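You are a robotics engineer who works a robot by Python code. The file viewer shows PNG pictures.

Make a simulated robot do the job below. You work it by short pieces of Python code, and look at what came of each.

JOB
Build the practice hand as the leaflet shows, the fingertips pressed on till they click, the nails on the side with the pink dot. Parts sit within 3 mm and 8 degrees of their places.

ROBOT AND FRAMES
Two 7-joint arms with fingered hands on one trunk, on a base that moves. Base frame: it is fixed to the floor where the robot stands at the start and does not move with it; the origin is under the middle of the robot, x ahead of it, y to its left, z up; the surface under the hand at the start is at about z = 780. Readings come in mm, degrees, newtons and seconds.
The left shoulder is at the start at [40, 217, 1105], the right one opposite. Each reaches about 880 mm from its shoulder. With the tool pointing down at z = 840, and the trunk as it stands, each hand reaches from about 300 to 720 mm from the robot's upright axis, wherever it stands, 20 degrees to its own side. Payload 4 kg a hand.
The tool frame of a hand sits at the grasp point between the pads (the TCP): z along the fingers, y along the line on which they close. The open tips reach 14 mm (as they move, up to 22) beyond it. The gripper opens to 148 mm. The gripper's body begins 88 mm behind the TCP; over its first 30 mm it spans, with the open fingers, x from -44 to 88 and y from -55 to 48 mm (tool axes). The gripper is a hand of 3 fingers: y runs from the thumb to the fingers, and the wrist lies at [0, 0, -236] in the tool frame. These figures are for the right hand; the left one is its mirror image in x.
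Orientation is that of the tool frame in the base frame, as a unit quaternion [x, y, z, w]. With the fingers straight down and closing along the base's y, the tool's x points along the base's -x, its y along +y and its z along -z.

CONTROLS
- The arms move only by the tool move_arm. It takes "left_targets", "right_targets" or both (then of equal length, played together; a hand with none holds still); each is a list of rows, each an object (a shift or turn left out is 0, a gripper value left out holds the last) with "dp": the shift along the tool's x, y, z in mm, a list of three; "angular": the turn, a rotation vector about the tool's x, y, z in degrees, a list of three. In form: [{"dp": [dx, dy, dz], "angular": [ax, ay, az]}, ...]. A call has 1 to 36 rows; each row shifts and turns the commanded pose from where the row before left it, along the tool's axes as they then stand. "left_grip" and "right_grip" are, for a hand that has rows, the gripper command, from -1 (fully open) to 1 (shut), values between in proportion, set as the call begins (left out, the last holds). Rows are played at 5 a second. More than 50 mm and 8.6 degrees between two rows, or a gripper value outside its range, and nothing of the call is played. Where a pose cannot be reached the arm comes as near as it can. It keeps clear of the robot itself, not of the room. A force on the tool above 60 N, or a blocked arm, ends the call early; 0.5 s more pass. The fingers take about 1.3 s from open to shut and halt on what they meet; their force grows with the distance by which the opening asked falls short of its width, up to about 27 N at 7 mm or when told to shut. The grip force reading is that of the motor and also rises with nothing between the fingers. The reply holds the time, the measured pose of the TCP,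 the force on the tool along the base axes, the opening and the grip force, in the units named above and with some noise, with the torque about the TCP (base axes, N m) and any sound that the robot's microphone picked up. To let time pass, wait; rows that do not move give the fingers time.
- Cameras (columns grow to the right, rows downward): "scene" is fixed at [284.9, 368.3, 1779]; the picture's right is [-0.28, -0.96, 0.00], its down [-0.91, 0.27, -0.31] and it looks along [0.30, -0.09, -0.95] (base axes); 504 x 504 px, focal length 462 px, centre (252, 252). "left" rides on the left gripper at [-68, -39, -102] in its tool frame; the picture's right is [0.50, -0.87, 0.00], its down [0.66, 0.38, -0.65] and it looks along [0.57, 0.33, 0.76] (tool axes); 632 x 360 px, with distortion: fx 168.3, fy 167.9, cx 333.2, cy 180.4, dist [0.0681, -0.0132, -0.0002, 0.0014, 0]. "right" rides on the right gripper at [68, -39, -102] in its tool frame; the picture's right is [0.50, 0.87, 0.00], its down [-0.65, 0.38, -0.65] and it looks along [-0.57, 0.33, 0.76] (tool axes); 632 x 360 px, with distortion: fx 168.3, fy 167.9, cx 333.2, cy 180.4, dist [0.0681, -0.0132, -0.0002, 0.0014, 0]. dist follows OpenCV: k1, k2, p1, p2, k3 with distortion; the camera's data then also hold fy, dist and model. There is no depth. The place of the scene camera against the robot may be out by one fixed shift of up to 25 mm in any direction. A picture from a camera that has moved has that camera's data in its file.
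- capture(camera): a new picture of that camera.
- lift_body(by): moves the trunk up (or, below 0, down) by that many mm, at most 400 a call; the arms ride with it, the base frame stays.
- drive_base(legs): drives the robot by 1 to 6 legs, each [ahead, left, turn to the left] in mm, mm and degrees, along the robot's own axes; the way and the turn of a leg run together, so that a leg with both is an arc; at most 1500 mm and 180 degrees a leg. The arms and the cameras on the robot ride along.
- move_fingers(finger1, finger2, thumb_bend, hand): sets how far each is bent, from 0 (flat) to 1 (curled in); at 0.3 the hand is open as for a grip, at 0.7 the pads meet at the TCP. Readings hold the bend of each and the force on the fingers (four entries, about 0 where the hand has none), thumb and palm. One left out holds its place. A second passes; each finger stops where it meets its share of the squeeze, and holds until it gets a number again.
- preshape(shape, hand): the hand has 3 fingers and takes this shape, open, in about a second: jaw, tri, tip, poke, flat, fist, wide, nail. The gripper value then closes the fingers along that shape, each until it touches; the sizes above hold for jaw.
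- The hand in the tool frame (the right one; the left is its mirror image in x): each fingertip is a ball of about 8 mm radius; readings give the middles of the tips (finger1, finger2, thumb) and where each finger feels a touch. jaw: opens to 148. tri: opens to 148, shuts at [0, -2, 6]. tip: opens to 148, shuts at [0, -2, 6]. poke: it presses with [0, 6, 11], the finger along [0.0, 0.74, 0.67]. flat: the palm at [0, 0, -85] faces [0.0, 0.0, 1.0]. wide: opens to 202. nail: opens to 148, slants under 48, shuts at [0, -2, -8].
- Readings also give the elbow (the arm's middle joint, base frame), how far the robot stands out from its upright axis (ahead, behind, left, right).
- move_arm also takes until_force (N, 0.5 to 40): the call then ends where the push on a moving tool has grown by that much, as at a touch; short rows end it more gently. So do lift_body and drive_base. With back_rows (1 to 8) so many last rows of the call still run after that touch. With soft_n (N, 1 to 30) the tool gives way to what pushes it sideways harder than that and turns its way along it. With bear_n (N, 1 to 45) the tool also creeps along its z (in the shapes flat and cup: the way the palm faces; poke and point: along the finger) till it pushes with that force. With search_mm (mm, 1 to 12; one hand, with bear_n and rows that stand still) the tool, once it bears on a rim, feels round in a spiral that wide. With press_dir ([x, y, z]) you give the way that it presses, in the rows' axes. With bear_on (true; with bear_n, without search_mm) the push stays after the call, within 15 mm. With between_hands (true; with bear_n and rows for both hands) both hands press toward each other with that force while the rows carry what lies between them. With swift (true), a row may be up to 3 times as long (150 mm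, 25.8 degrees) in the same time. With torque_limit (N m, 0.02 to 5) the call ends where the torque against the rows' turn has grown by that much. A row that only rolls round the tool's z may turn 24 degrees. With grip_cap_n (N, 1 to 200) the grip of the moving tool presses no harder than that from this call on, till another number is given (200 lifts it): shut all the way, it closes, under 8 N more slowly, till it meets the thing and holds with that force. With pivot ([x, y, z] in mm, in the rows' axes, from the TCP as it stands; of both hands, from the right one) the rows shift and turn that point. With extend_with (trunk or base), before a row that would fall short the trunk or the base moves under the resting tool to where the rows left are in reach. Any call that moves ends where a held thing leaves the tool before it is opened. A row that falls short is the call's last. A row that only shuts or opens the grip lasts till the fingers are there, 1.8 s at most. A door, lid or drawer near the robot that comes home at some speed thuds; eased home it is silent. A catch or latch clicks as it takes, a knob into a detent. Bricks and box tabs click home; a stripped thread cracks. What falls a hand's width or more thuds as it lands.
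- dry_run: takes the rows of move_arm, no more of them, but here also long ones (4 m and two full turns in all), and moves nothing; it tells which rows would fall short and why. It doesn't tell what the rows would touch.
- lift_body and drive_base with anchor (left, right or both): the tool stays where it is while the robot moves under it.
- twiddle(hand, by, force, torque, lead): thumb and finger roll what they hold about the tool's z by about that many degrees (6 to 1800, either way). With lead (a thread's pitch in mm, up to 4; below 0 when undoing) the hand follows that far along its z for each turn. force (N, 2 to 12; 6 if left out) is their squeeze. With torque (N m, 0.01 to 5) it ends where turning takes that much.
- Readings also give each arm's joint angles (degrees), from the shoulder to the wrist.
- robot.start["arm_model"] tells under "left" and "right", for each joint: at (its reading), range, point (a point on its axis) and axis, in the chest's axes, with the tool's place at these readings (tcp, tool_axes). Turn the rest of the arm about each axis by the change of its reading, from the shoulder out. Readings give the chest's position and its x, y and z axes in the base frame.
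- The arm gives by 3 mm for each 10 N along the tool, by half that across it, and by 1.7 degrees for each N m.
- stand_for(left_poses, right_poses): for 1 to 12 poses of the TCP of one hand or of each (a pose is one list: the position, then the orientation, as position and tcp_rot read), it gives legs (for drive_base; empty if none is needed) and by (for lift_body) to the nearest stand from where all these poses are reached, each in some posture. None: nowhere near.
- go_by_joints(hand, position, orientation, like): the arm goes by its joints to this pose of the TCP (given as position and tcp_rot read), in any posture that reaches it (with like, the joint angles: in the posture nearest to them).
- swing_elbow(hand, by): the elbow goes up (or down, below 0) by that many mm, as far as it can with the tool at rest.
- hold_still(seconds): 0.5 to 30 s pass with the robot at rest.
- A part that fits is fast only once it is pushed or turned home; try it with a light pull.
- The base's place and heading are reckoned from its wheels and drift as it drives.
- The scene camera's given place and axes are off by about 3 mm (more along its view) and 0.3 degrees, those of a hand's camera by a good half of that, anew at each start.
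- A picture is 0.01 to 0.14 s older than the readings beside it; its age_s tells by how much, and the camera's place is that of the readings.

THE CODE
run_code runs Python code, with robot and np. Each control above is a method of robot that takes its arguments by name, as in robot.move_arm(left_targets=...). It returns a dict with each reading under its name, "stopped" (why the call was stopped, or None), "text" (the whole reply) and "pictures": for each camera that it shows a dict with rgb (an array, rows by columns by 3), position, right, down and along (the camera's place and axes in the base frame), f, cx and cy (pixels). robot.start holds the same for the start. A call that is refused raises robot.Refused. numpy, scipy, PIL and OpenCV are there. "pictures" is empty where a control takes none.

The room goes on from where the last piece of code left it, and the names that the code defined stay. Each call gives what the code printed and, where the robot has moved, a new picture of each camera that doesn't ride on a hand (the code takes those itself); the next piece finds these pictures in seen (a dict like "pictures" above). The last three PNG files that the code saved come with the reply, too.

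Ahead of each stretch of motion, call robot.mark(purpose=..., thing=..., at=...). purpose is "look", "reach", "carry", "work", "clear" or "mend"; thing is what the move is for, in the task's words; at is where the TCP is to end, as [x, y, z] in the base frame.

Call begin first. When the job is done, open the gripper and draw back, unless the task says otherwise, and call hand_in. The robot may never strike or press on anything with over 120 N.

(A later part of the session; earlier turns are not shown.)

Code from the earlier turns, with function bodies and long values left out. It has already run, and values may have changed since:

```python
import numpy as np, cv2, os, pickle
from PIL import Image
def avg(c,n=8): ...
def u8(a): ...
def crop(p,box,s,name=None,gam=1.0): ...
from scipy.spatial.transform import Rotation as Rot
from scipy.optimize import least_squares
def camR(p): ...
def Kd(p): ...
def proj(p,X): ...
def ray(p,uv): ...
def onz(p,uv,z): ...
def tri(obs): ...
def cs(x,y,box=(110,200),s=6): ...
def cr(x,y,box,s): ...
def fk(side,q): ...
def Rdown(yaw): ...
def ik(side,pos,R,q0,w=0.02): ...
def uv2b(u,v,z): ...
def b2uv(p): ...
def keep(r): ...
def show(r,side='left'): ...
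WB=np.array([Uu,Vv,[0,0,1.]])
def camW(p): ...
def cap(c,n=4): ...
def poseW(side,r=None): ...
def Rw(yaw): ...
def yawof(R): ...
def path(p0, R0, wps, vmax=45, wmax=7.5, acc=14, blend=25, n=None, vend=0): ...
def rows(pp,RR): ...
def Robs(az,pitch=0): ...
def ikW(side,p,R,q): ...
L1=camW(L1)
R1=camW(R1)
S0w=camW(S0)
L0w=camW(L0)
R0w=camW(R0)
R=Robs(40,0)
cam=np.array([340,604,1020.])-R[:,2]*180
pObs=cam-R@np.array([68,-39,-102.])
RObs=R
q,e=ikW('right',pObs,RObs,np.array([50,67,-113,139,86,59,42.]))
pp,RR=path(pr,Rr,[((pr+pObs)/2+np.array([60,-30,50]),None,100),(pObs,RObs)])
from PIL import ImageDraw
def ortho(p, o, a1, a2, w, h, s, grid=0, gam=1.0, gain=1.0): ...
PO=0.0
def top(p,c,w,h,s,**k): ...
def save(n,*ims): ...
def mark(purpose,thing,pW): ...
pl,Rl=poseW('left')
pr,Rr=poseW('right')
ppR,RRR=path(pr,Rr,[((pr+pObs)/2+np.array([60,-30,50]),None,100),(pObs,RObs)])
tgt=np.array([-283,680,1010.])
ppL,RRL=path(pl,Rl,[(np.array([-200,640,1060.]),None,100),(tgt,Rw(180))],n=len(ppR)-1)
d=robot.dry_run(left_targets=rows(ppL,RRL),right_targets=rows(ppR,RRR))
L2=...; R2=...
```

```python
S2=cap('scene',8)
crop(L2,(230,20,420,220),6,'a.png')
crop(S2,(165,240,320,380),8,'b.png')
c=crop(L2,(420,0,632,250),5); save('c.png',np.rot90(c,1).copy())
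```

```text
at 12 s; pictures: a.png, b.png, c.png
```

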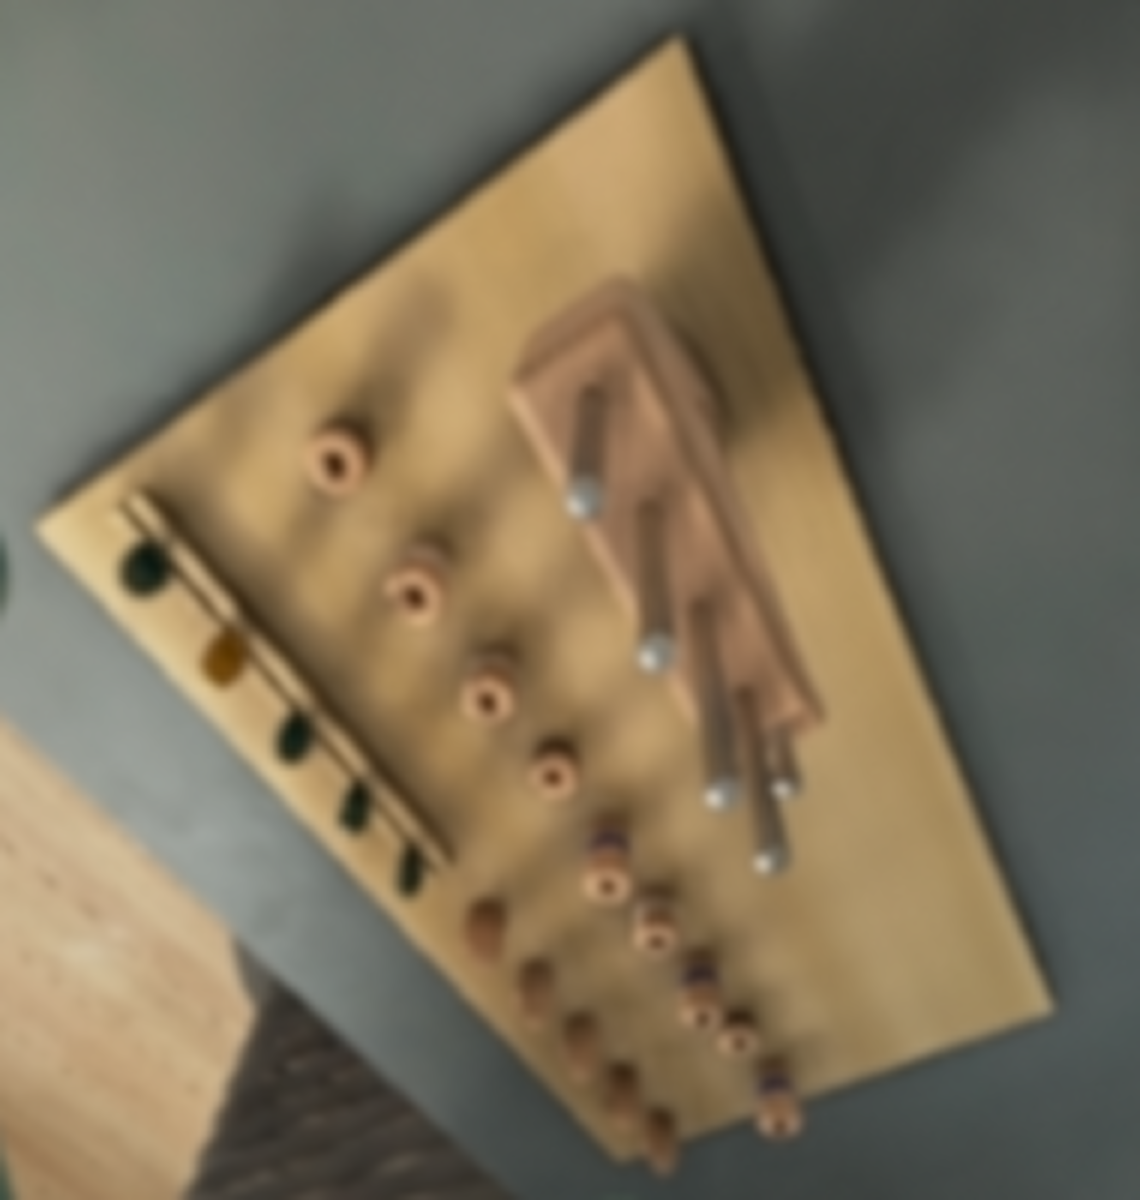

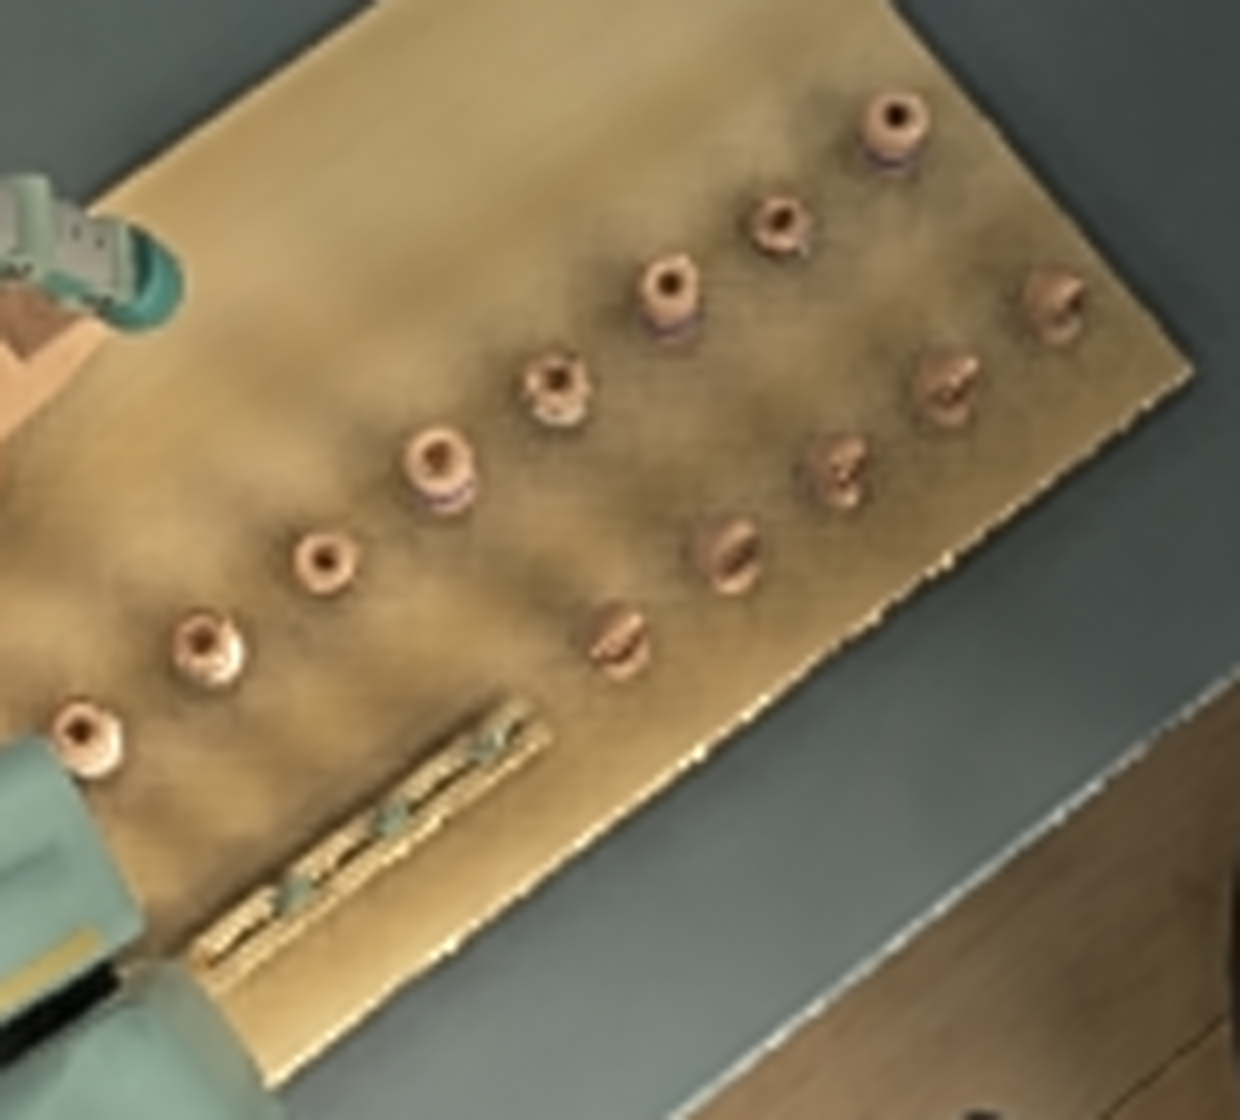

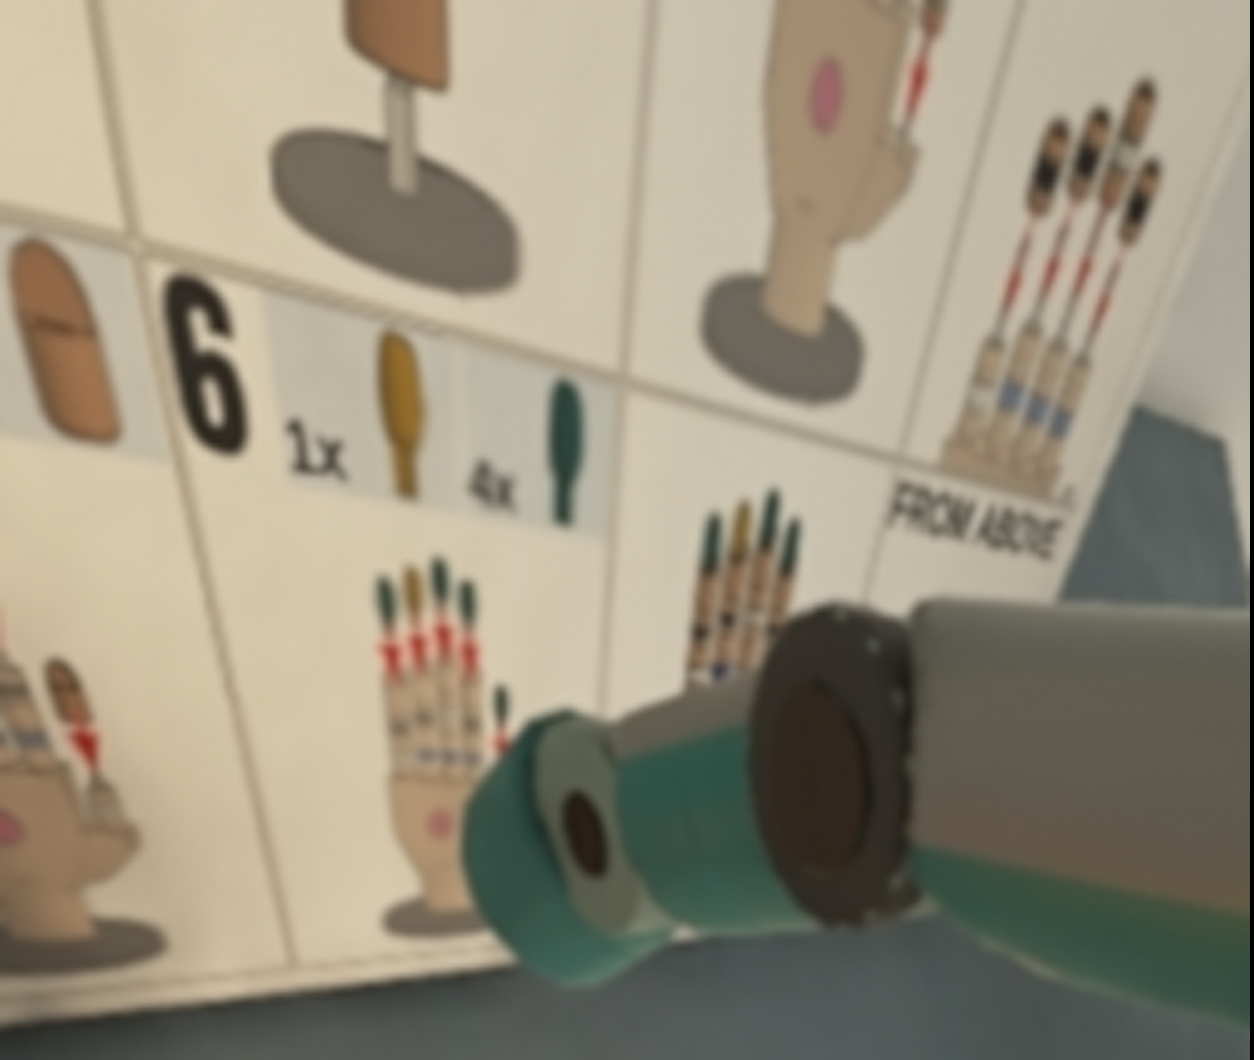

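```python
IM={'L0':('left',L0w,1),'R0':('right',R0w,1),'L1':('left',L1,0),'L2':('left',L2,0),'R1':('right',R1,0),'R2':('right',R2,0),'S':('scene',S0w,0)}
OB=[]
def add(im,box,s,**pts):
    for k,v in pts.items(): OB.append((im,k,cr(v[0],v[1],box,s),v[2] if len(v)>2 else 0.4))
add('L1',(70,0),5,r0=(103,572),r1=(106,540),r2=(108,505),r3=(192,442),r4=(472,326),s9=(1280,183),s8=(1190,254),s7=(1098,328),s6=(1022,386),s5=(942,447),s4=(889,486),s3=(817,540),NR=(1465,415,.8),NL=(862,783,.8),dot=(482,464))
add('L2',(230,20),6,r0=(584,497),r1=(654,655),r2=(719,794),r3=(769,860),r4=(784,786),s1=(336,462),s2=(413,594),s3=(485,700),s4=(553,776),s5=(606,885),s6=(654,936),s7=(701,1014),s8=(736,1041),s9=(778,1122),FL=(680,35,.8),NL=(36,523,.8),FR=(1055,1010,.8),NR=(622,1163,.8))
add('S',(165,240),8,s2=(80,731),s3=(202,641),s4=(324,560),s5=(436,458),s6=(557,377),s7=(670,284),s8=(783,218),s9=(897,115),NR=(1193,370,.8),NL=(273,1085,.8))
add('S',(110,200),6,s1=(303,860),FR=(855,70,.8),FL=(52,645,.8),dot=(243,599))
add('S',(110,255),14,r0=(148,558),r1=(276,438),r2=(410,322),r3=(568,235))
add('S',(350,135),12,peg=(545,362))
add('R1',(245,0),10,peg=(464,303)); add('R1',(0,0),2,NR=(920,153,1),NL=(1096,302,1),FR=(771,314,1))
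add('R2',(0,0),2,peg=(656,389),FR=(553,270,1))
add('R0',(200,120),10,peg=(400,538)); add('R0',(340,130),6,FR=(143,472,.8),NL=(1245,203,.8),NR=(312,77,.8))
add('L0',(0,0),4,s3=(770,298),s4=(808,196),s5=(800,70),dot=(347,274),NL=(978,603,.8))
CAL={'left':np.zeros(6),'right':np.zeros(6),'scene':np.zeros(6)}; ODO=np.zeros(3)
def corr(p,c,odo=None):
    R=camR(p); q=dict(p); pos=np.array(p['position'])+R.T@c[:3]; R=Rot.from_rotvec(np.radians(c[3:])).as_matrix()@R
    if odo is not None:
        Z=Rot.from_euler('z',odo[2],degrees=True).as_matrix(); o=np.array([0,600,0.]); pos=Z@(pos-o)+o+np.r_[odo[:2],0]; R=R@Z.T
    q['position']=pos; q['right'],q['down'],q['along']=R; return q
PT={}
def BA(verbose=True,extra=None):
    global ODO
    names=sorted({o[1] for o in OB if sum(x[1]==o[1] for x in OB)>1})
    for n in names:
        if n not in PT: PT[n]=tri([(IM[o[0]][1],o[2]) for o in OB if o[1]==n])[0]
    ims=sorted({o[0] for o in OB}); by={i:[o for o in OB if o[0]==i and o[1] in names] for i in ims}
    x0=np.r_[CAL['left'],CAL['right'],CAL['scene'],ODO,np.concatenate([PT[n] for n in names])]
    def f(x,det=False):
        C=dict(left=x[:6],right=x[6:12],scene=x[12:18]); X=dict(zip(names,x[21:].reshape(-1,3))); res=[];D=[]
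        for i in ims:
            if not by[i]: continue
            c,p,od=IM[i]; q=corr(p,C[c],x[18:21] if od else None)
            e=proj(q,[X[o[1]] for o in by[i]])-np.array([o[2] for o in by[i]])
            res.append((e/np.array([[o[3]] for o in by[i]])).ravel()); D+=[(i,o[1],ee) for o,ee in zip(by[i],e)]
        res+= [x[:3]/1.7,x[3:6]/.25,x[6:9]/1.7,x[9:12]/.25,x[12:15]/15,x[15:18]/.6,x[18:20]/10,x[20:21]/1]
        if extra: res.append(extra(X,C))
        return D if det else np.concatenate(res)
    s=least_squares(f,x0,loss='soft_l1',f_scale=1.5); x=s.x
    CAL['left'],CAL['right'],CAL['scene'],ODO=x[:6],x[6:12],x[12:18],x[18:21]
    PT.update(dict(zip(names,x[21:].reshape(-1,3))))
    if verbose:
        print(CAL,ODO,'cost',s.cost,len(s.fun))
        print('big',[(a,b,e) for a,b,e in f(x,True) if np.abs(e).max()>0.9])
BA()
for k in sorted(PT): print(k,PT[k])
```

```text
{'left': array([ 0.45, -1.44, -1.47,  0.14, -0.15, -0.21]), 'right': array([ 1.21,  0.4 ,  0.24,  0.05, -0.22, -0.04]), 'scene': array([ 2.81,  6.58,  8.3 ,  0.14,  0.21, -0.26])} [ 0.36 -1.12  0.2 ] cost 77.03601057921786 155
big [('L2', 'NL', array([0.3 , 1.79])), ('R1', 'FR', array([-1.04,  0.28])), ('S', 'NL', array([-20.21,  15.17])), ('S', 'FL', array([ 0.46, -0.98]))]
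FL [-347.15  730.56  786.27]
FR [ 15.09 726.8  787.35]
NL [-345.99  508.74  786.5 ]
NR [ 13.56 505.61 786.27]
dot [-282.02  675.41  867.37]
peg [330.2  602.89 829.57]
r0 [-314.7   689.32  954.97]
r1 [-292.13  688.74  964.37]
r2 [-270.06  688.37  973.46]
r3 [-247.85  688.29  964.63]
r4 [-219.92  688.24  899.53]
s1 [-319.61  607.22  803.07]
s2 [-281.85  606.68  812.67]
s3 [-243.25  606.34  812.9 ]
s4 [-205.52  605.98  803.94]
s5 [-166.89  605.85  822.97]
s6 [-128.86  605.32  812.38]
s7 [-90.26 605.03 820.99]
s8 [-52.09 604.69 803.64]
s9 [-13.81 604.45 821.8 ]
at 12 s; pictures: none, as the robot has not moved
```

```python
OB[:]=[o for o in OB if not(o[0]=='S' and o[1]=='NL')]; BA()
def C(n):
    c,p,od=IM[n]; return corr(p,CAL[c],ODO if od else None)
for k in ['r0','r1','r2','r3','r4','dot','peg']: print(k,PT[k])
def front(p,c,w,h,s,**k): return ortho(p,c,(1,0,0),(0,0,1),w,h,s,**k)
save('a.png',front(C('L0'),(-280,675,880),80,110,4,grid=10),front(C('L1'),(-280,688.5,880),80,110,4,grid=10))
save('b.png',top(C('L2'),(-280,688.5,900),75,40,7,grid=10),top(C('S'),(-280,688.5,900),75,40,7,grid=10))
```

```text
{'left': array([ 0.58, -1.26, -1.54,  0.11, -0.14, -0.25]), 'right': array([ 1.33,  0.3 ,  0.31,  0.05, -0.21,  0.01]), 'scene': array([ 0.02,  6.01,  9.63,  0.17,  0.04, -0.21])} [ 0.45 -1.11  0.21] cost 12.903333837304084 153
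big [('L2', 'FR', array([-0.98, -0.  ])), ('R1', 'FR', array([-1.02,  0.29]))]
r0 [-314.52  689.43  954.85]
r1 [-291.94  688.83  964.3 ]
r2 [-269.86  688.44  973.42]
r3 [-247.66  688.36  964.59]
r4 [-219.71  688.32  899.44]
dot [-281.73  675.45  867.27]
peg [330.27 602.98 829.67]
at 12 s; pictures: a.png
```

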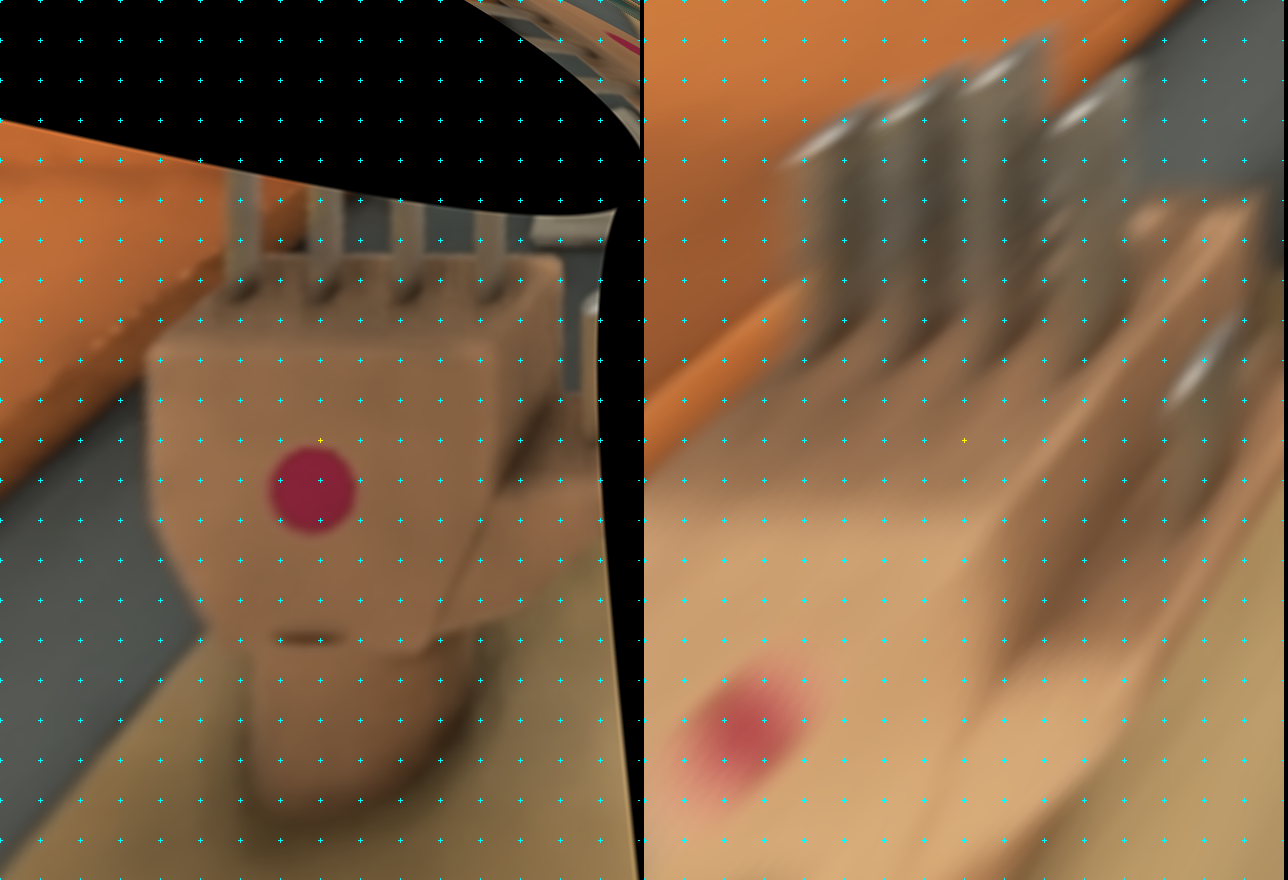

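```python
LOG=[]
def go(wps,grip=None,side='left',pk={},quiet=False,**kw):
    p0,R0=poseW(side); pp,RR=path(p0,R0,wps,**pk); rw=rows(pp,RR)
    rw+= [{'dp':[0,0,0]}]*kw.pop('still',0)
    a={side+'_targets':rw}
    if grip is not None: a[side+'_grip']=float(grip)
    r=keep(robot.move_arm(**a,**kw)); p,R=poseW(side)
    er=np.degrees(Rot.from_matrix(R@RR[-1].T).as_rotvec())
    LOG.append((pp[-1],p,er))
    if not quiet: rep(r,side,'rows %d err %s rot %s'%(len(rw),p-pp[-1],er))
    return r
KN={'time','position','tcp_rot','ft_force','moment','finger_gap','grasp_force','shape','bend','finger forces','fingertips','joint angles','elbow'}
def rep(r,side='left',pre=''):
    p,R=poseW(side,r)
    print(pre,'| t',r['time'],'stop',r['stopped'],'pos',p,'yaw %.1f'%yawof(R),'F',WB@np.array(r[side+'_ft_force']),'gap',r[side+'_finger_gap'],'gf',r[side+'_grasp_force'],'ff',r[side+'_finger forces'][:6])
    for l in r['text'].split('\n'):
        k=l.split(':')[0].replace('left_','').replace('right_','')
        if k not in KN and not any(s in k for s in('joints allow','trunk travel','robot x','stands out','chest')): print('    >>',l)
def g_of(gap): return 1-2*gap/148
def snap(n,c,k=5):
    IM[n]=(c,cap(c,k),0); return C(n)
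tg=np.array([-280.9,681.6,902])
mark('reach','palm',tg)
r=go([(tg+[0,0,70],Rw(179.1)),(tg,None)],grip=g_of(80),pk=dict(vmax=25,acc=8))
print(r['left_fingertips'],r['left_bend'])
p=snap('L3','left'); crop(p,(0,0,632,360),2,'a3.png')
```

```text
rows 8 err [-2.14  0.39 -0.3 ] rot [-0.03  0.25  0.02] | t 14.4 stop None pos [-283.04  681.99  901.7 ] yaw 179.1 F [ 0.07  0.72 -0.3 ] gap 80.0 gf 0.1 ff [0.0, 0.1, 0.0, 0.0, 0.0, 0.0]
[[-40.2, 24.0, 6.7], [41.2, 23.5, 6.4], [-0.5, -48.0, 6.0]] [0.49, 0.49, 0.48]
at 14 s; pictures: scene, a3.png
```

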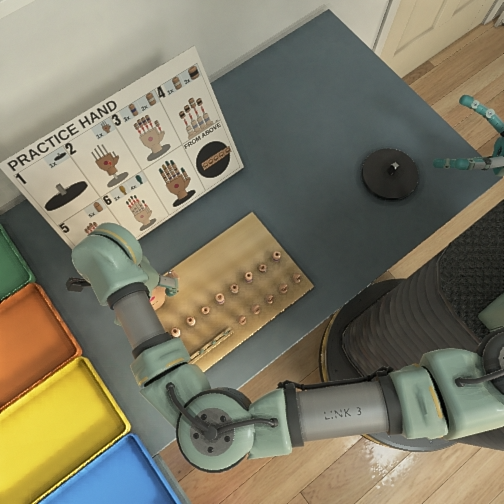

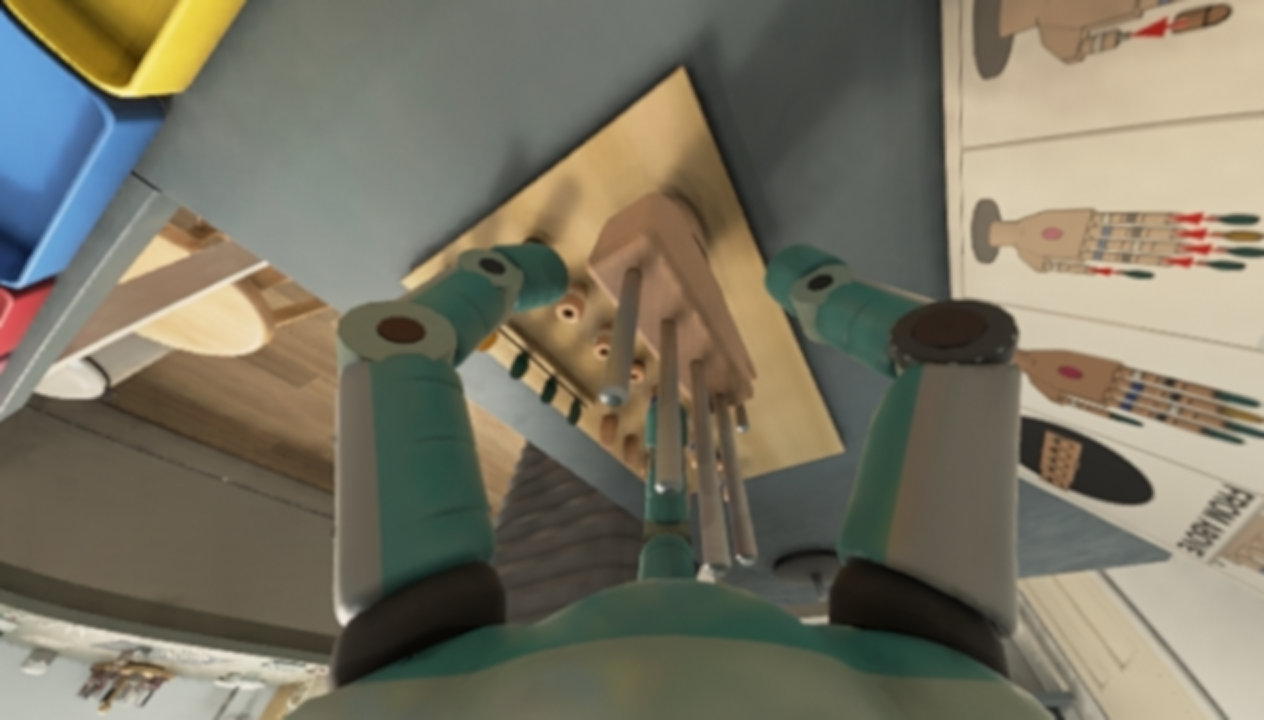

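```python
def over(p,box,s,pts=(),lines=(),gam=1.0,name=None):
    im=Image.fromarray(crop(p,box,s,gam=gam)); d=ImageDraw.Draw(im)
    f=lambda X:(proj(p,X)-np.array(box[:2])+.5)*s-.5
    if len(pts):
        for x,y in f(pts): d.line([x-4,y,x+4,y],fill=(255,0,0)); d.line([x,y-4,x,y+4],fill=(255,0,0))
    for L in lines:
        d.line([tuple(a) for a in f(L)],fill=(0,255,0))
    if name: im.save(name)
    return np.array(im)
def circ(c,r,n=40): a=np.linspace(0,2*np.pi,n); return np.array(c)+r*np.c_[np.cos(a),np.sin(a),0*a]
pc=np.array([-280.9,688.6,0]); ax=np.array([1,-0.0157,0]); ay=np.array([0.0157,1,0])
def rect(c,a,b,z): return np.array([c+sx*a*ax+sy*b*ay+[0,0,z] for sx,sy in[(1,1),(1,-1),(-1,-1),(-1,1),(1,1)]])
over(C('L3'),(230,80,410,300),6,[PT[k] for k in PT if k[0] in 'rs'],[rect(pc,44,13,903),circ(pc+[0,0,786.5],22)],name='a4.png');
```

```text
at 14 s; pictures: a4.png
```

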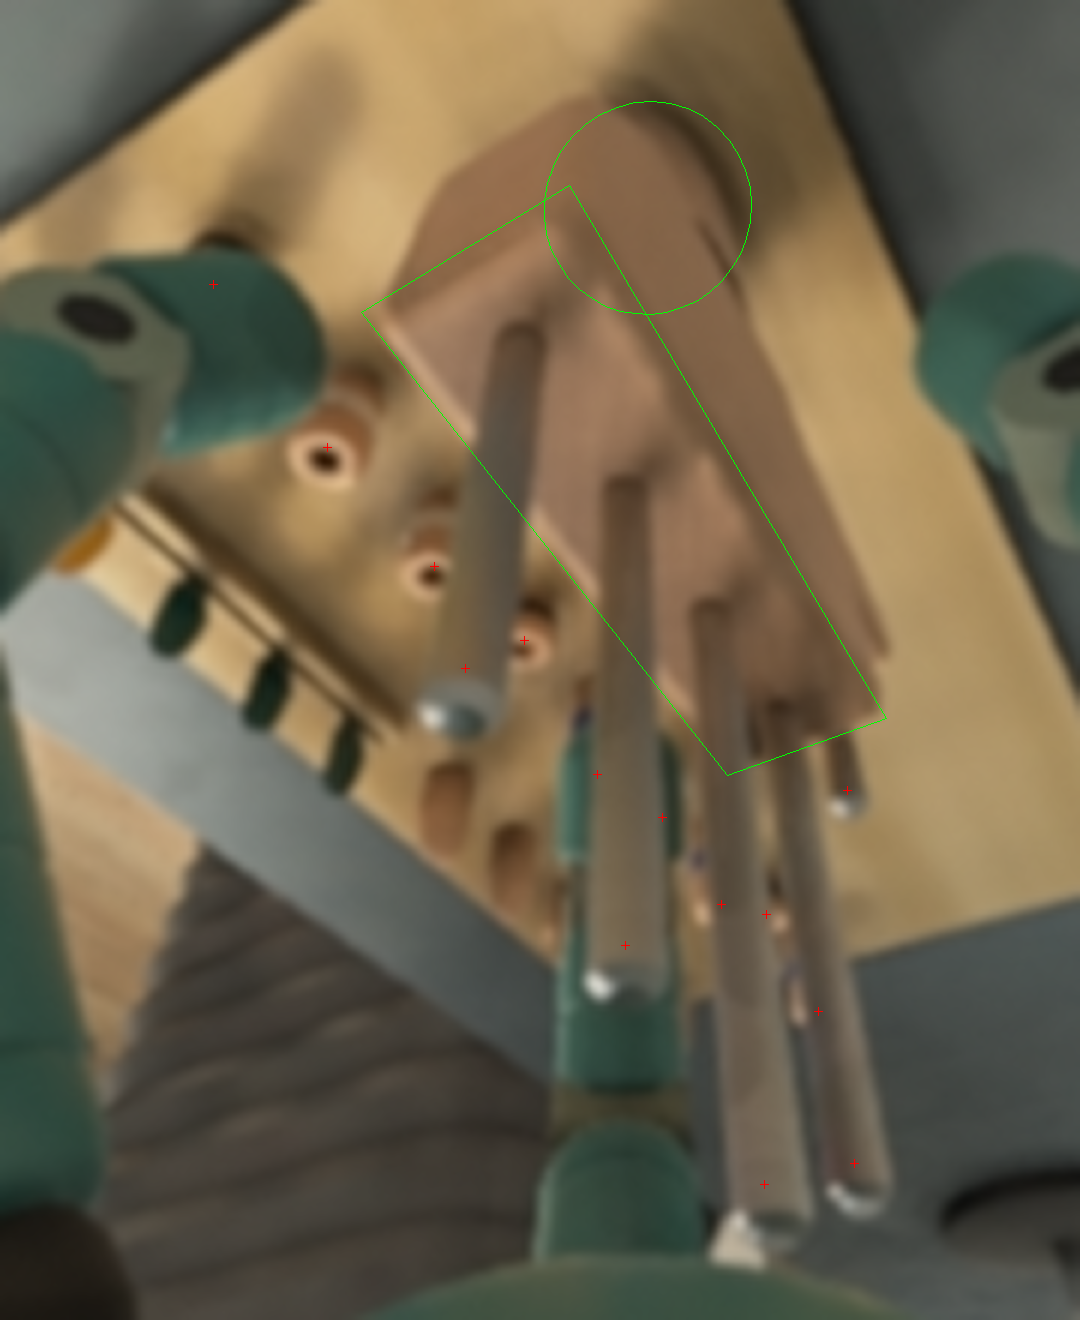

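```python
add('L3',(230,80),6,r0=(460,708,.6),r1=(627,985,.7),r2=(772,1228,.8),r3=(858,1195,.6),r4=(848,803),s2=(324,459),s3=(432,575),s4=(523,648),b0=(522,338,.8),b1=(626,490,.8),b2=(708,609,.8),b3=(780,712,.8))
add('L3',(0,0),2,FL=(684,65,1),FR=(844,451,1),NL=(402,278,1))
add('L2',(230,20),6,b0=(595,392,.7),b1=(652,508,.7),b2=(701,605,.7),b3=(745,692,.7))
add('L0',(0,0),4,b0=(150,378,.8),b1=(132,302,.8),b2=(117,219,.8),b3=(102,132,.8))
add('L1',(70,0),5,b0=(283,512,.8),b1=(322,474,.8),b2=(362,432,.8),b3=(404,388,.8))
BA()
for k in sorted(PT): print(k,PT[k])
```

```text
{'left': array([-1.32, -0.98, -0.35,  0.47, -0.06, -0.1 ]), 'right': array([ 0.38,  1.08, -0.2 ,  0.03, -0.45, -0.15]), 'scene': array([-4.93, 10.22, 13.73,  0.  , -0.19, -0.27])} [ 0.33 -1.1   0.05] cost 34.01143117331938 207
big [('L1', 'NL', array([ 0.51, -0.93])), ('L1', 'b0', array([-0.25, -1.07])), ('L1', 'b1', array([-0.46, -1.16])), ('L2', 'NR', array([-0.64, -1.29])), ('R0', 'NR', array([1.1 , 0.54])), ('R1', 'NL', array([-0.52,  1.12])), ('S', 'FL', array([ 0.43, -0.93]))]
FL [-345.48  726.65  794.25]
FR [ 14.8  724.55 789.27]
NL [-347.24  508.89  789.83]
NR [ 11.31 504.95 788.26]
b0 [-315.52  687.79  906.28]
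b1 [-293.35  687.58  906.46]
b2 [-271.48  687.38  906.18]
b3 [-249.63  687.    906.54]
dot [-282.11  673.28  871.67]
peg [329.84 603.07 828.13]
r0 [-314.69  687.26  958.43]
r1 [-292.53  686.82  967.4 ]
r2 [-270.76  686.5   976.29]
r3 [-248.82  686.34  967.45]
r4 [-221.13  685.91  903.13]
s1 [-318.93  605.74  809.03]
s2 [-281.73  605.21  819.05]
s3 [-243.84  604.78  818.7 ]
s4 [-206.61  604.32  809.87]
s5 [-168.71  604.15  828.21]
s6 [-130.85  603.79  817.93]
s7 [-92.71 603.53 826.38]
s8 [-55.04 603.14 809.54]
s9 [-17.29 602.96 827.41]
at 14 s; pictures: none, as the robot has not moved
```

```python
DP={}
def corrW(p,d):
    q=dict(p); Z=Rot.from_rotvec(np.radians(d[3:])).as_matrix(); q['position']=np.array(p['position'])+d[:3]; q['right'],q['down'],q['along']=camR(p)@Z.T; return q
def struct(X):
    r=[]
    def same(ks,i,s):
        v=np.array([X[k][i] for k in ks if k in X]); r.extend((v-v.mean())/s if len(v) else [])
    same(['FL','FR','NL','NR'],2,.3); same(['s1','s4','s8'],2,.2); same(['s2','s3','s6'],2,.2); same(['s5','s7','s9'],2,.2); same(['b0','b1','b2','b3'],2,.2); same(['r1','r3'],2,.3)
    for i in range(4): same(['r%d'%i,'b%d'%i],0,.4); same(['r%d'%i,'b%d'%i],1,.4)
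    return np.array(r)
def BA(sp=.5,sr=.12,verbose=True):
    global ODO
    names=sorted({o[1] for o in OB if sum(x[1]==o[1] for x in OB)>1})
    for n in names:
        if n not in PT: PT[n]=tri([(IM[o[0]][1],o[2]) for o in OB if o[1]==n])[0]
    ims=sorted({o[0] for o in OB if o[1] in names}); by={i:[o for o in OB if o[0]==i and o[1] in names] for i in ims}
    k=21+6*len(ims)
    x0=np.r_[CAL['left'],CAL['right'],CAL['scene'],ODO,np.concatenate([DP.get(i,np.zeros(6)) for i in ims]),np.concatenate([PT[n] for n in names])]
    def f(x,det=False):
        Cc=dict(left=x[:6],right=x[6:12],scene=x[12:18]); X=dict(zip(names,x[k:].reshape(-1,3))); dp=x[21:k].reshape(-1,6); res=[];D=[]
        for i,d in zip(ims,dp):
            c,p,od=IM[i]; q=corrW(corr(p,Cc[c],x[18:21] if od else None),d)
            e=proj(q,[X[o[1]] for o in by[i]])-np.array([o[2] for o in by[i]])
            res.append((e/np.array([[o[3]] for o in by[i]])).ravel()); D+=[(i,o[1],ee) for o,ee in zip(by[i],e)]
        res+= [x[:3]/1.7,x[3:6]/.3,x[6:9]/1.7,x[9:12]/.3,x[12:15]/15,x[15:18]/.6,x[18:20]/10,x[20:21]/1,(dp/np.array([sp]*3+[sr]*3)).ravel(),struct(X)]
        return D if det else np.concatenate(res)
    s=least_squares(f,x0,max_nfev=25); x=s.x
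    CAL['left'],CAL['right'],CAL['scene'],ODO=x[:6],x[6:12],x[12:18],x[18:21]
    PT.update(dict(zip(names,x[k:].reshape(-1,3)))); DP.update(dict(zip(ims,x[21:k].reshape(-1,6))))
    if verbose:
        print(CAL,ODO,'cost',s.cost,len(s.fun)); print(DP)
        print('big',[(a,b,e) for a,b,e in f(x,True) if np.abs(e).max()>1.0])
for sp,sr in [(.05,.02),(.5,.12),(2,.5)]:
    BA(sp,sr); print({k:PT[k] for k in ['FL','s1','s2','s5','b1','r0','r2','r4','peg']}); print()
p,R=poseW('left'); q=IM['L3'][1]; print(R.T@(q['position']-p), camR(q)@R)
```

```text
{'left': array([-1.04, -1.36, -0.39,  0.5 , -0.03, -0.12]), 'right': array([ 0.5 ,  1.13, -0.34,  0.03, -0.42, -0.18]), 'scene': array([-6.95,  9.09, 13.68,  0.06, -0.31, -0.22])} [ 0.35 -1.14  0.07] cost 40.47207638672408 290
{'L0': array([ 0.01,  0.  , -0.  ,  0.  , -0.01, -0.  ]), 'L1': array([-0.  ,  0.  ,  0.01,  0.  ,  0.01, -0.  ]), 'L2': array([ 0.02,  0.  ,  0.01, -0.  , -0.01,  0.01]), 'L3': array([-0.02, -0.01, -0.02,  0.  ,  0.01, -0.  ]), 'R0': array([-0.01, -0.  ,  0.  , -0.  ,  0.01,  0.  ]), 'R1': array([ 0.,  0.,  0.,  0., -0., -0.]), 'R2': array([-0., -0.,  0., -0.,  0.,  0.]), 'S': array([-0.,  0., -0., -0., -0., -0.])}
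big [('L1', 'b0', array([-0.02, -1.05])), ('L1', 'b1', array([-0.05, -1.15])), ('R0', 'NR', array([1.1 , 0.77]))]
{'FL': array([-345.4 ,  727.12,  789.34]), 's1': array([-318.87,  605.92,  809.29]), 's2': array([-281.61,  605.16,  818.19]), 's5': array([-168.54,  604.28,  827.27]), 'b1': array([-293.04,  687.62,  905.93]), 'r0': array([-314.8 ,  687.59,  958.16]), 'r2': array([-270.83,  686.84,  976.03]), 'r4': array([-221.  ,  686.12,  902.76]), 'peg': array([329.89, 602.93, 828.27])}

{'left': array([ 0.08, -1.35, -0.74,  0.3 , -0.03, -0.1 ]), 'right': array([ 0.95,  0.85, -0.03,  0.06, -0.28, -0.16]), 'scene': array([-5.59,  6.69, 12.98,  0.15, -0.23, -0.22])} [-0.24 -1.04  0.03] cost 31.903959974578644 290
{'L0': array([ 0.15,  0.  , -0.07,  0.01, -0.04, -0.04]), 'L1': array([ 0.02,  0.1 ,  0.41, -0.02,  0.02, -0.09]), 'L2': array([ 0.26, -0.  ,  0.1 , -0.06, -0.05,  0.07]), 'L3': array([-0.22, -0.08, -0.46,  0.03, -0.  ,  0.05]), 'R0': array([-0.15, -0.  ,  0.01, -0.  ,  0.04,  0.06]), 'R1': array([-0.01,  0.04,  0.02,  0.01,  0.02, -0.03]), 'R2': array([-0.04, -0.05,  0.01, -0.  ,  0.03,  0.01]), 'S': array([-0.01,  0.  , -0.02, -0.01, -0.  , -0.01])}
big [('L1', 'b1', array([ 0.15, -1.09]))]
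{'FL': array([-345.72,  728.53,  788.43]), 's1': array([-318.73,  606.71,  807.57]), 's2': array([-281.38,  606.02,  816.59]), 's5': array([-167.75,  605.31,  825.65]), 'b1': array([-292.73,  688.75,  905.03]), 'r0': array([-314.52,  688.66,  957.68]), 'r2': array([-270.37,  687.93,  975.54]), 'r4': array([-220.54,  687.37,  901.79]), 'peg': array([329.67, 603.08, 828.39])}

{'left': array([ 0.18, -0.65, -0.25,  0.2 , -0.05, -0.02]), 'right': array([ 0.45,  0.46, -0.19,  0.03, -0.15, -0.07]), 'scene': array([-7.21,  5.18, 12.44,  0.14, -0.25, -0.08])} [ 0.5  -2.34  0.02] cost 25.39492779406247 290
{'L0': array([ 0.76, -0.44, -0.16,  0.1 , -0.12, -0.18]), 'L1': array([ 0.22,  0.64,  1.86, -0.25, -0.26, -0.17]), 'L2': array([ 0.15,  0.18, -0.77, -0.34, -0.22,  0.18]), 'L3': array([-0.33, -0.59, -1.24, -0.17, -0.21,  0.22]), 'R0': array([-0.74,  0.35,  0.38,  0.16,  0.09,  0.19]), 'R1': array([ 0.07, -0.14,  0.2 , -0.14,  0.19, -0.04]), 'R2': array([-0.02, -0.06, -0.02,  0.03,  0.08, -0.15]), 'S': array([-0.11,  0.06, -0.24, -0.17, -0.06, -0.11])}
big [('L2', 'NR', array([-1.01, -0.87]))]
{'FL': array([-344.68,  726.91,  789.  ]), 's1': array([-317.38,  605.34,  807.45]), 's2': array([-279.98,  604.83,  816.47]), 's5': array([-166.37,  604.27,  825.45]), 'b1': array([-291.84,  687.96,  904.7 ]), 'r0': array([-313.67,  687.92,  957.3 ]), 'r2': array([-269.59,  687.37,  975.19]), 'r4': array([-219.58,  686.69,  901.47]), 'peg': array([329.98, 601.94, 830.7 ])}

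[ -67.78  -39.37 -103.03] [[ 0.5  -0.87  0.  ]
 [ 0.66  0.38 -0.65]
 [ 0.57  0.33  0.76]]
at 14 s; pictures: none, as the robot has not moved
```

```python
BA(.5,.12,False)
def C(n):
    c,p,od=IM[n]; return corrW(corr(p,CAL[c],ODO if od else None),DP.get(n,np.zeros(6)))
mark('reach','palm',[-281.4,681.6,897])
r=go([([-281.4,681.6,897],Rw(179.2))],pk=dict(vmax=10,acc=5))
def grip(g,side='left',n=1,**kw):
    r=keep(robot.move_arm(**{side+'_targets':[{'dp':[0,0,0]}]*n,side+'_grip':float(g)},**kw)); rep(r,side,'grip'); print('   tips',r[side+'_fingertips']); return r
r=grip(1,grip_cap_n=20)
p=snap('L4','left'); crop(p,(166,60,500,330),4,'a5.png')
p0,R0_=poseW('left'); q=IM['L4'][1]; print(R0_.T@(q['position']-p0))
```

```text
rows 2 err [0.35 1.65 0.5 ] rot [ 0.32 -0.06 -0.08] | t 15.4 stop None pos [-281.05  683.25  897.5 ] yaw 179.1 F [-0.43  0.28  0.2 ] gap 80.1 gf 0.1 ff [0.1, 0.1, 0.0, 0.1, 0.0, 0.0]
grip | t 17.6 stop None pos [-281.32  683.36  897.7 ] yaw 179.1 F [-0.33 -0.84 -0.2 ] gap 36.0 gf 11.3 ff [1.3, 0.1, 0.0, 0.0, 0.8, 0.0]
    >> left_mean force: [-0.27, -0.08, 0.23]
    >> left_touch: [[-21.0, 6.3, 6.6], -, [-0.9, -20.0, 5.4]]
    >> right_mean force: [0.1, 0.07, 0.1]
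   tips [[-20.9, 12.9, 6.9], [25.2, 15.1, 6.2], [0.7, -26.4, 6.8]]
[ -69.31  -38.35 -102.12]
at 18 s; pictures: scene, a5.png
```

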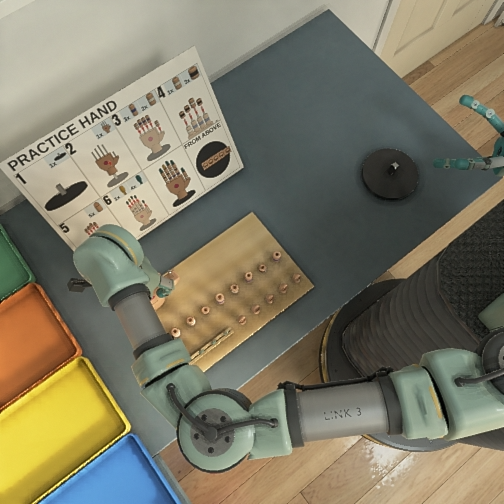

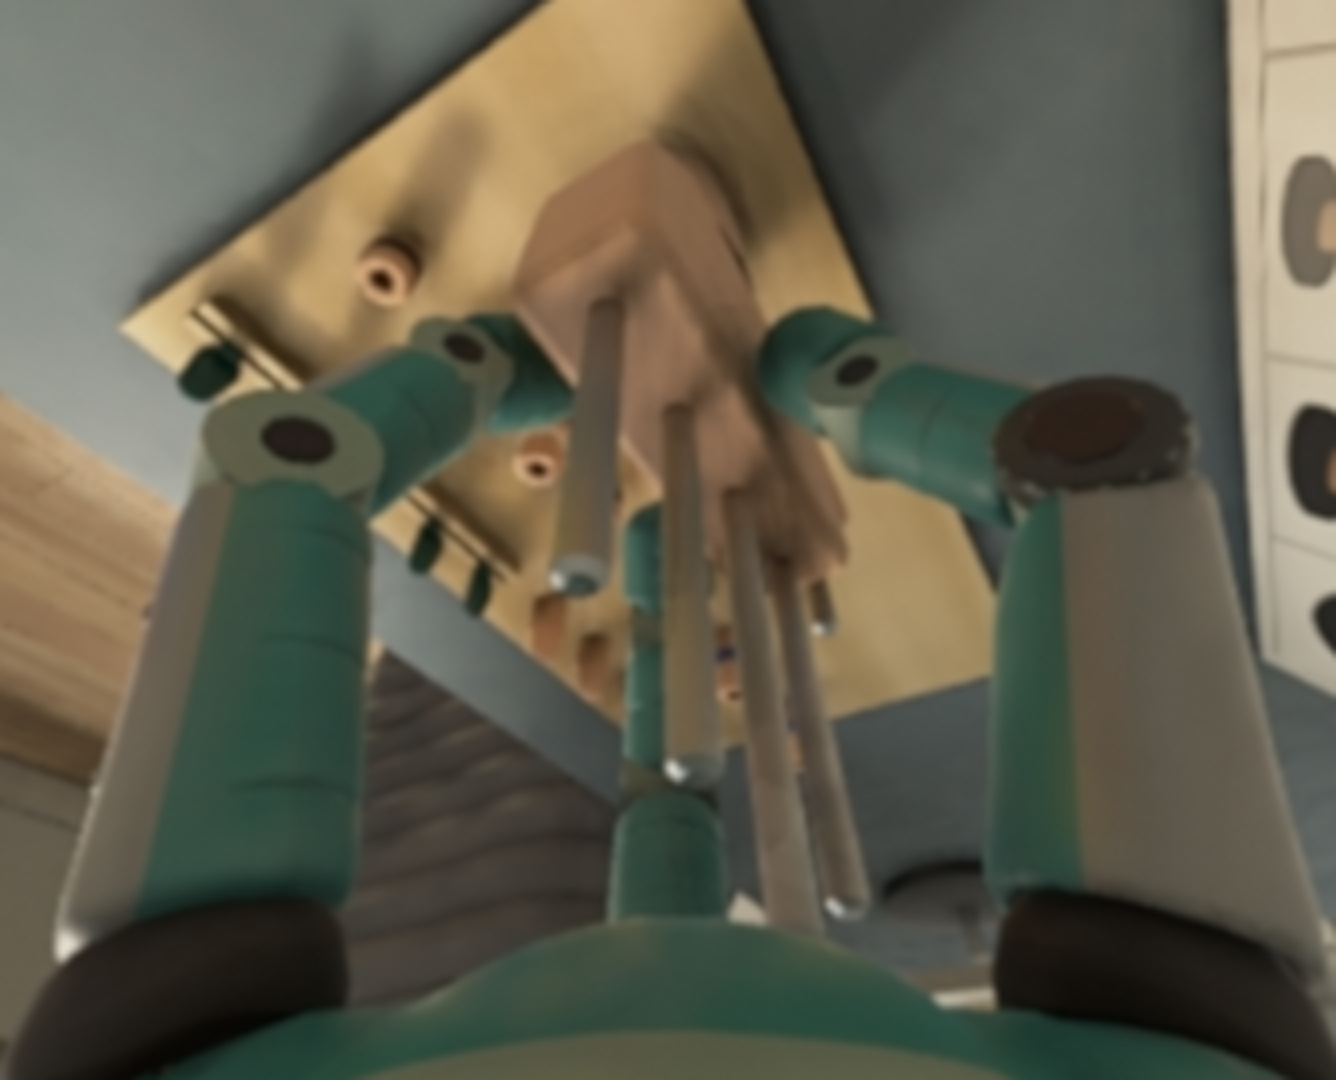

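```python
for i in range(3):
    r=keep(robot.hold_still(seconds=0.5)); rep(r); print(r['left_fingertips'],r['left_bend'])
    q=camW(robot.capture(camera='left')['pictures']['left']); p0,R0_=poseW('left'); print(q['position'],R0_.T@(q['position']-p0),Rot.from_matrix(camR(q)@R0_).as_rotvec(degrees=True))
```

```text
| t 18.1 stop None pos [-281.23  682.78  897.3 ] yaw 179.1 F [ 1.24  1.23 -0.5 ] gap 31.6 gf 19.8 ff [11.5, 9.9, 0.1, 0.1, 21.2, 0.0]
    >> left_mean force: [0.58, 0.0, 0.34]
    >> left_touch: [[-5.4, 6.2, 1.3], [7.1, 5.6, 3.0], [0.3, -20.8, 6.0]]
    >> right_mean force: [0.14, 0.05, 0.29]
[[-6.6, 10.1, 1.3], [7.9, 10.7, 1.4], [0.2, -26.4, 6.5]] [0.71, 0.7, 0.6]
[-349.54  723.01 1000.2 ] [ -68.76  -40.04 -102.67] [ 37.01 -21.37  57.3 ]
 | t 18.6 stop None pos [-280.6   682.75  897.  ] yaw 179.1 F [-0.25  1.28  1.1 ] gap 30.5 gf 19.9 ff [12.5, 11.1, 0.0, 0.1, 22.4, 0.0]
    >> left_mean force: [0.77, 0.53, 0.1]
    >> left_touch: [[-6.1, 6.0, 2.2], [7.6, 5.5, 3.3], [0.1, -21.5, 6.5]]
    >> right_mean force: [-0.38, -0.05, -0.16]
[[-6.6, 10.1, 1.3], [7.9, 10.7, 1.4], [0.2, -26.4, 6.5]] [0.7, 0.7, 0.6]
[-349.21  721.38  999.9 ] [ -69.33  -38.48 -102.48] [ 37.15 -21.42  57.38]
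 | t 19.1 stop None pos [-280.69  682.78  897.1 ] yaw 179.1 F [-0.56  0.22 -0.1 ] gap 30.5 gf 19.6 ff [13.6, 12.1, 0.0, 0.0, 24.9, 0.0]
    >> left_mean force: [0.05, 0.21, 0.15]
    >> left_touch: [[-6.1, 6.0, 3.3], [6.3, 5.0, 4.5], [-0.2, -22.8, 6.4]]
    >> right_mean force: [-0.4, -0.06, -0.22]
[[-6.5, 11.7, 1.2], [7.9, 10.7, 1.4], [0.2, -26.4, 6.5]] [0.7, 0.7, 0.6]
[-349.3   721.42  999.9 ] [ -69.05  -38.43 -102.59] [ 37.09 -21.28  57.45]
at 19 s; pictures: scene
```

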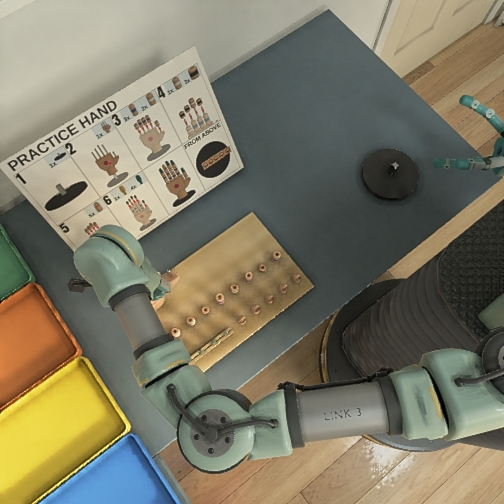

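```python
p=snap('L5','left'); over(p,(166,60,500,330),4,[PT[k] for k in PT if k[0] in 'rsb'],name='a6.png')
p=snap('R5','right'); over(p,(150,20,260,110),8,[PT[k] for k in PT if k[0] in 'rb'],name='b6.png');
```

```text
at 19 s; pictures: a6.png, b6.png
```

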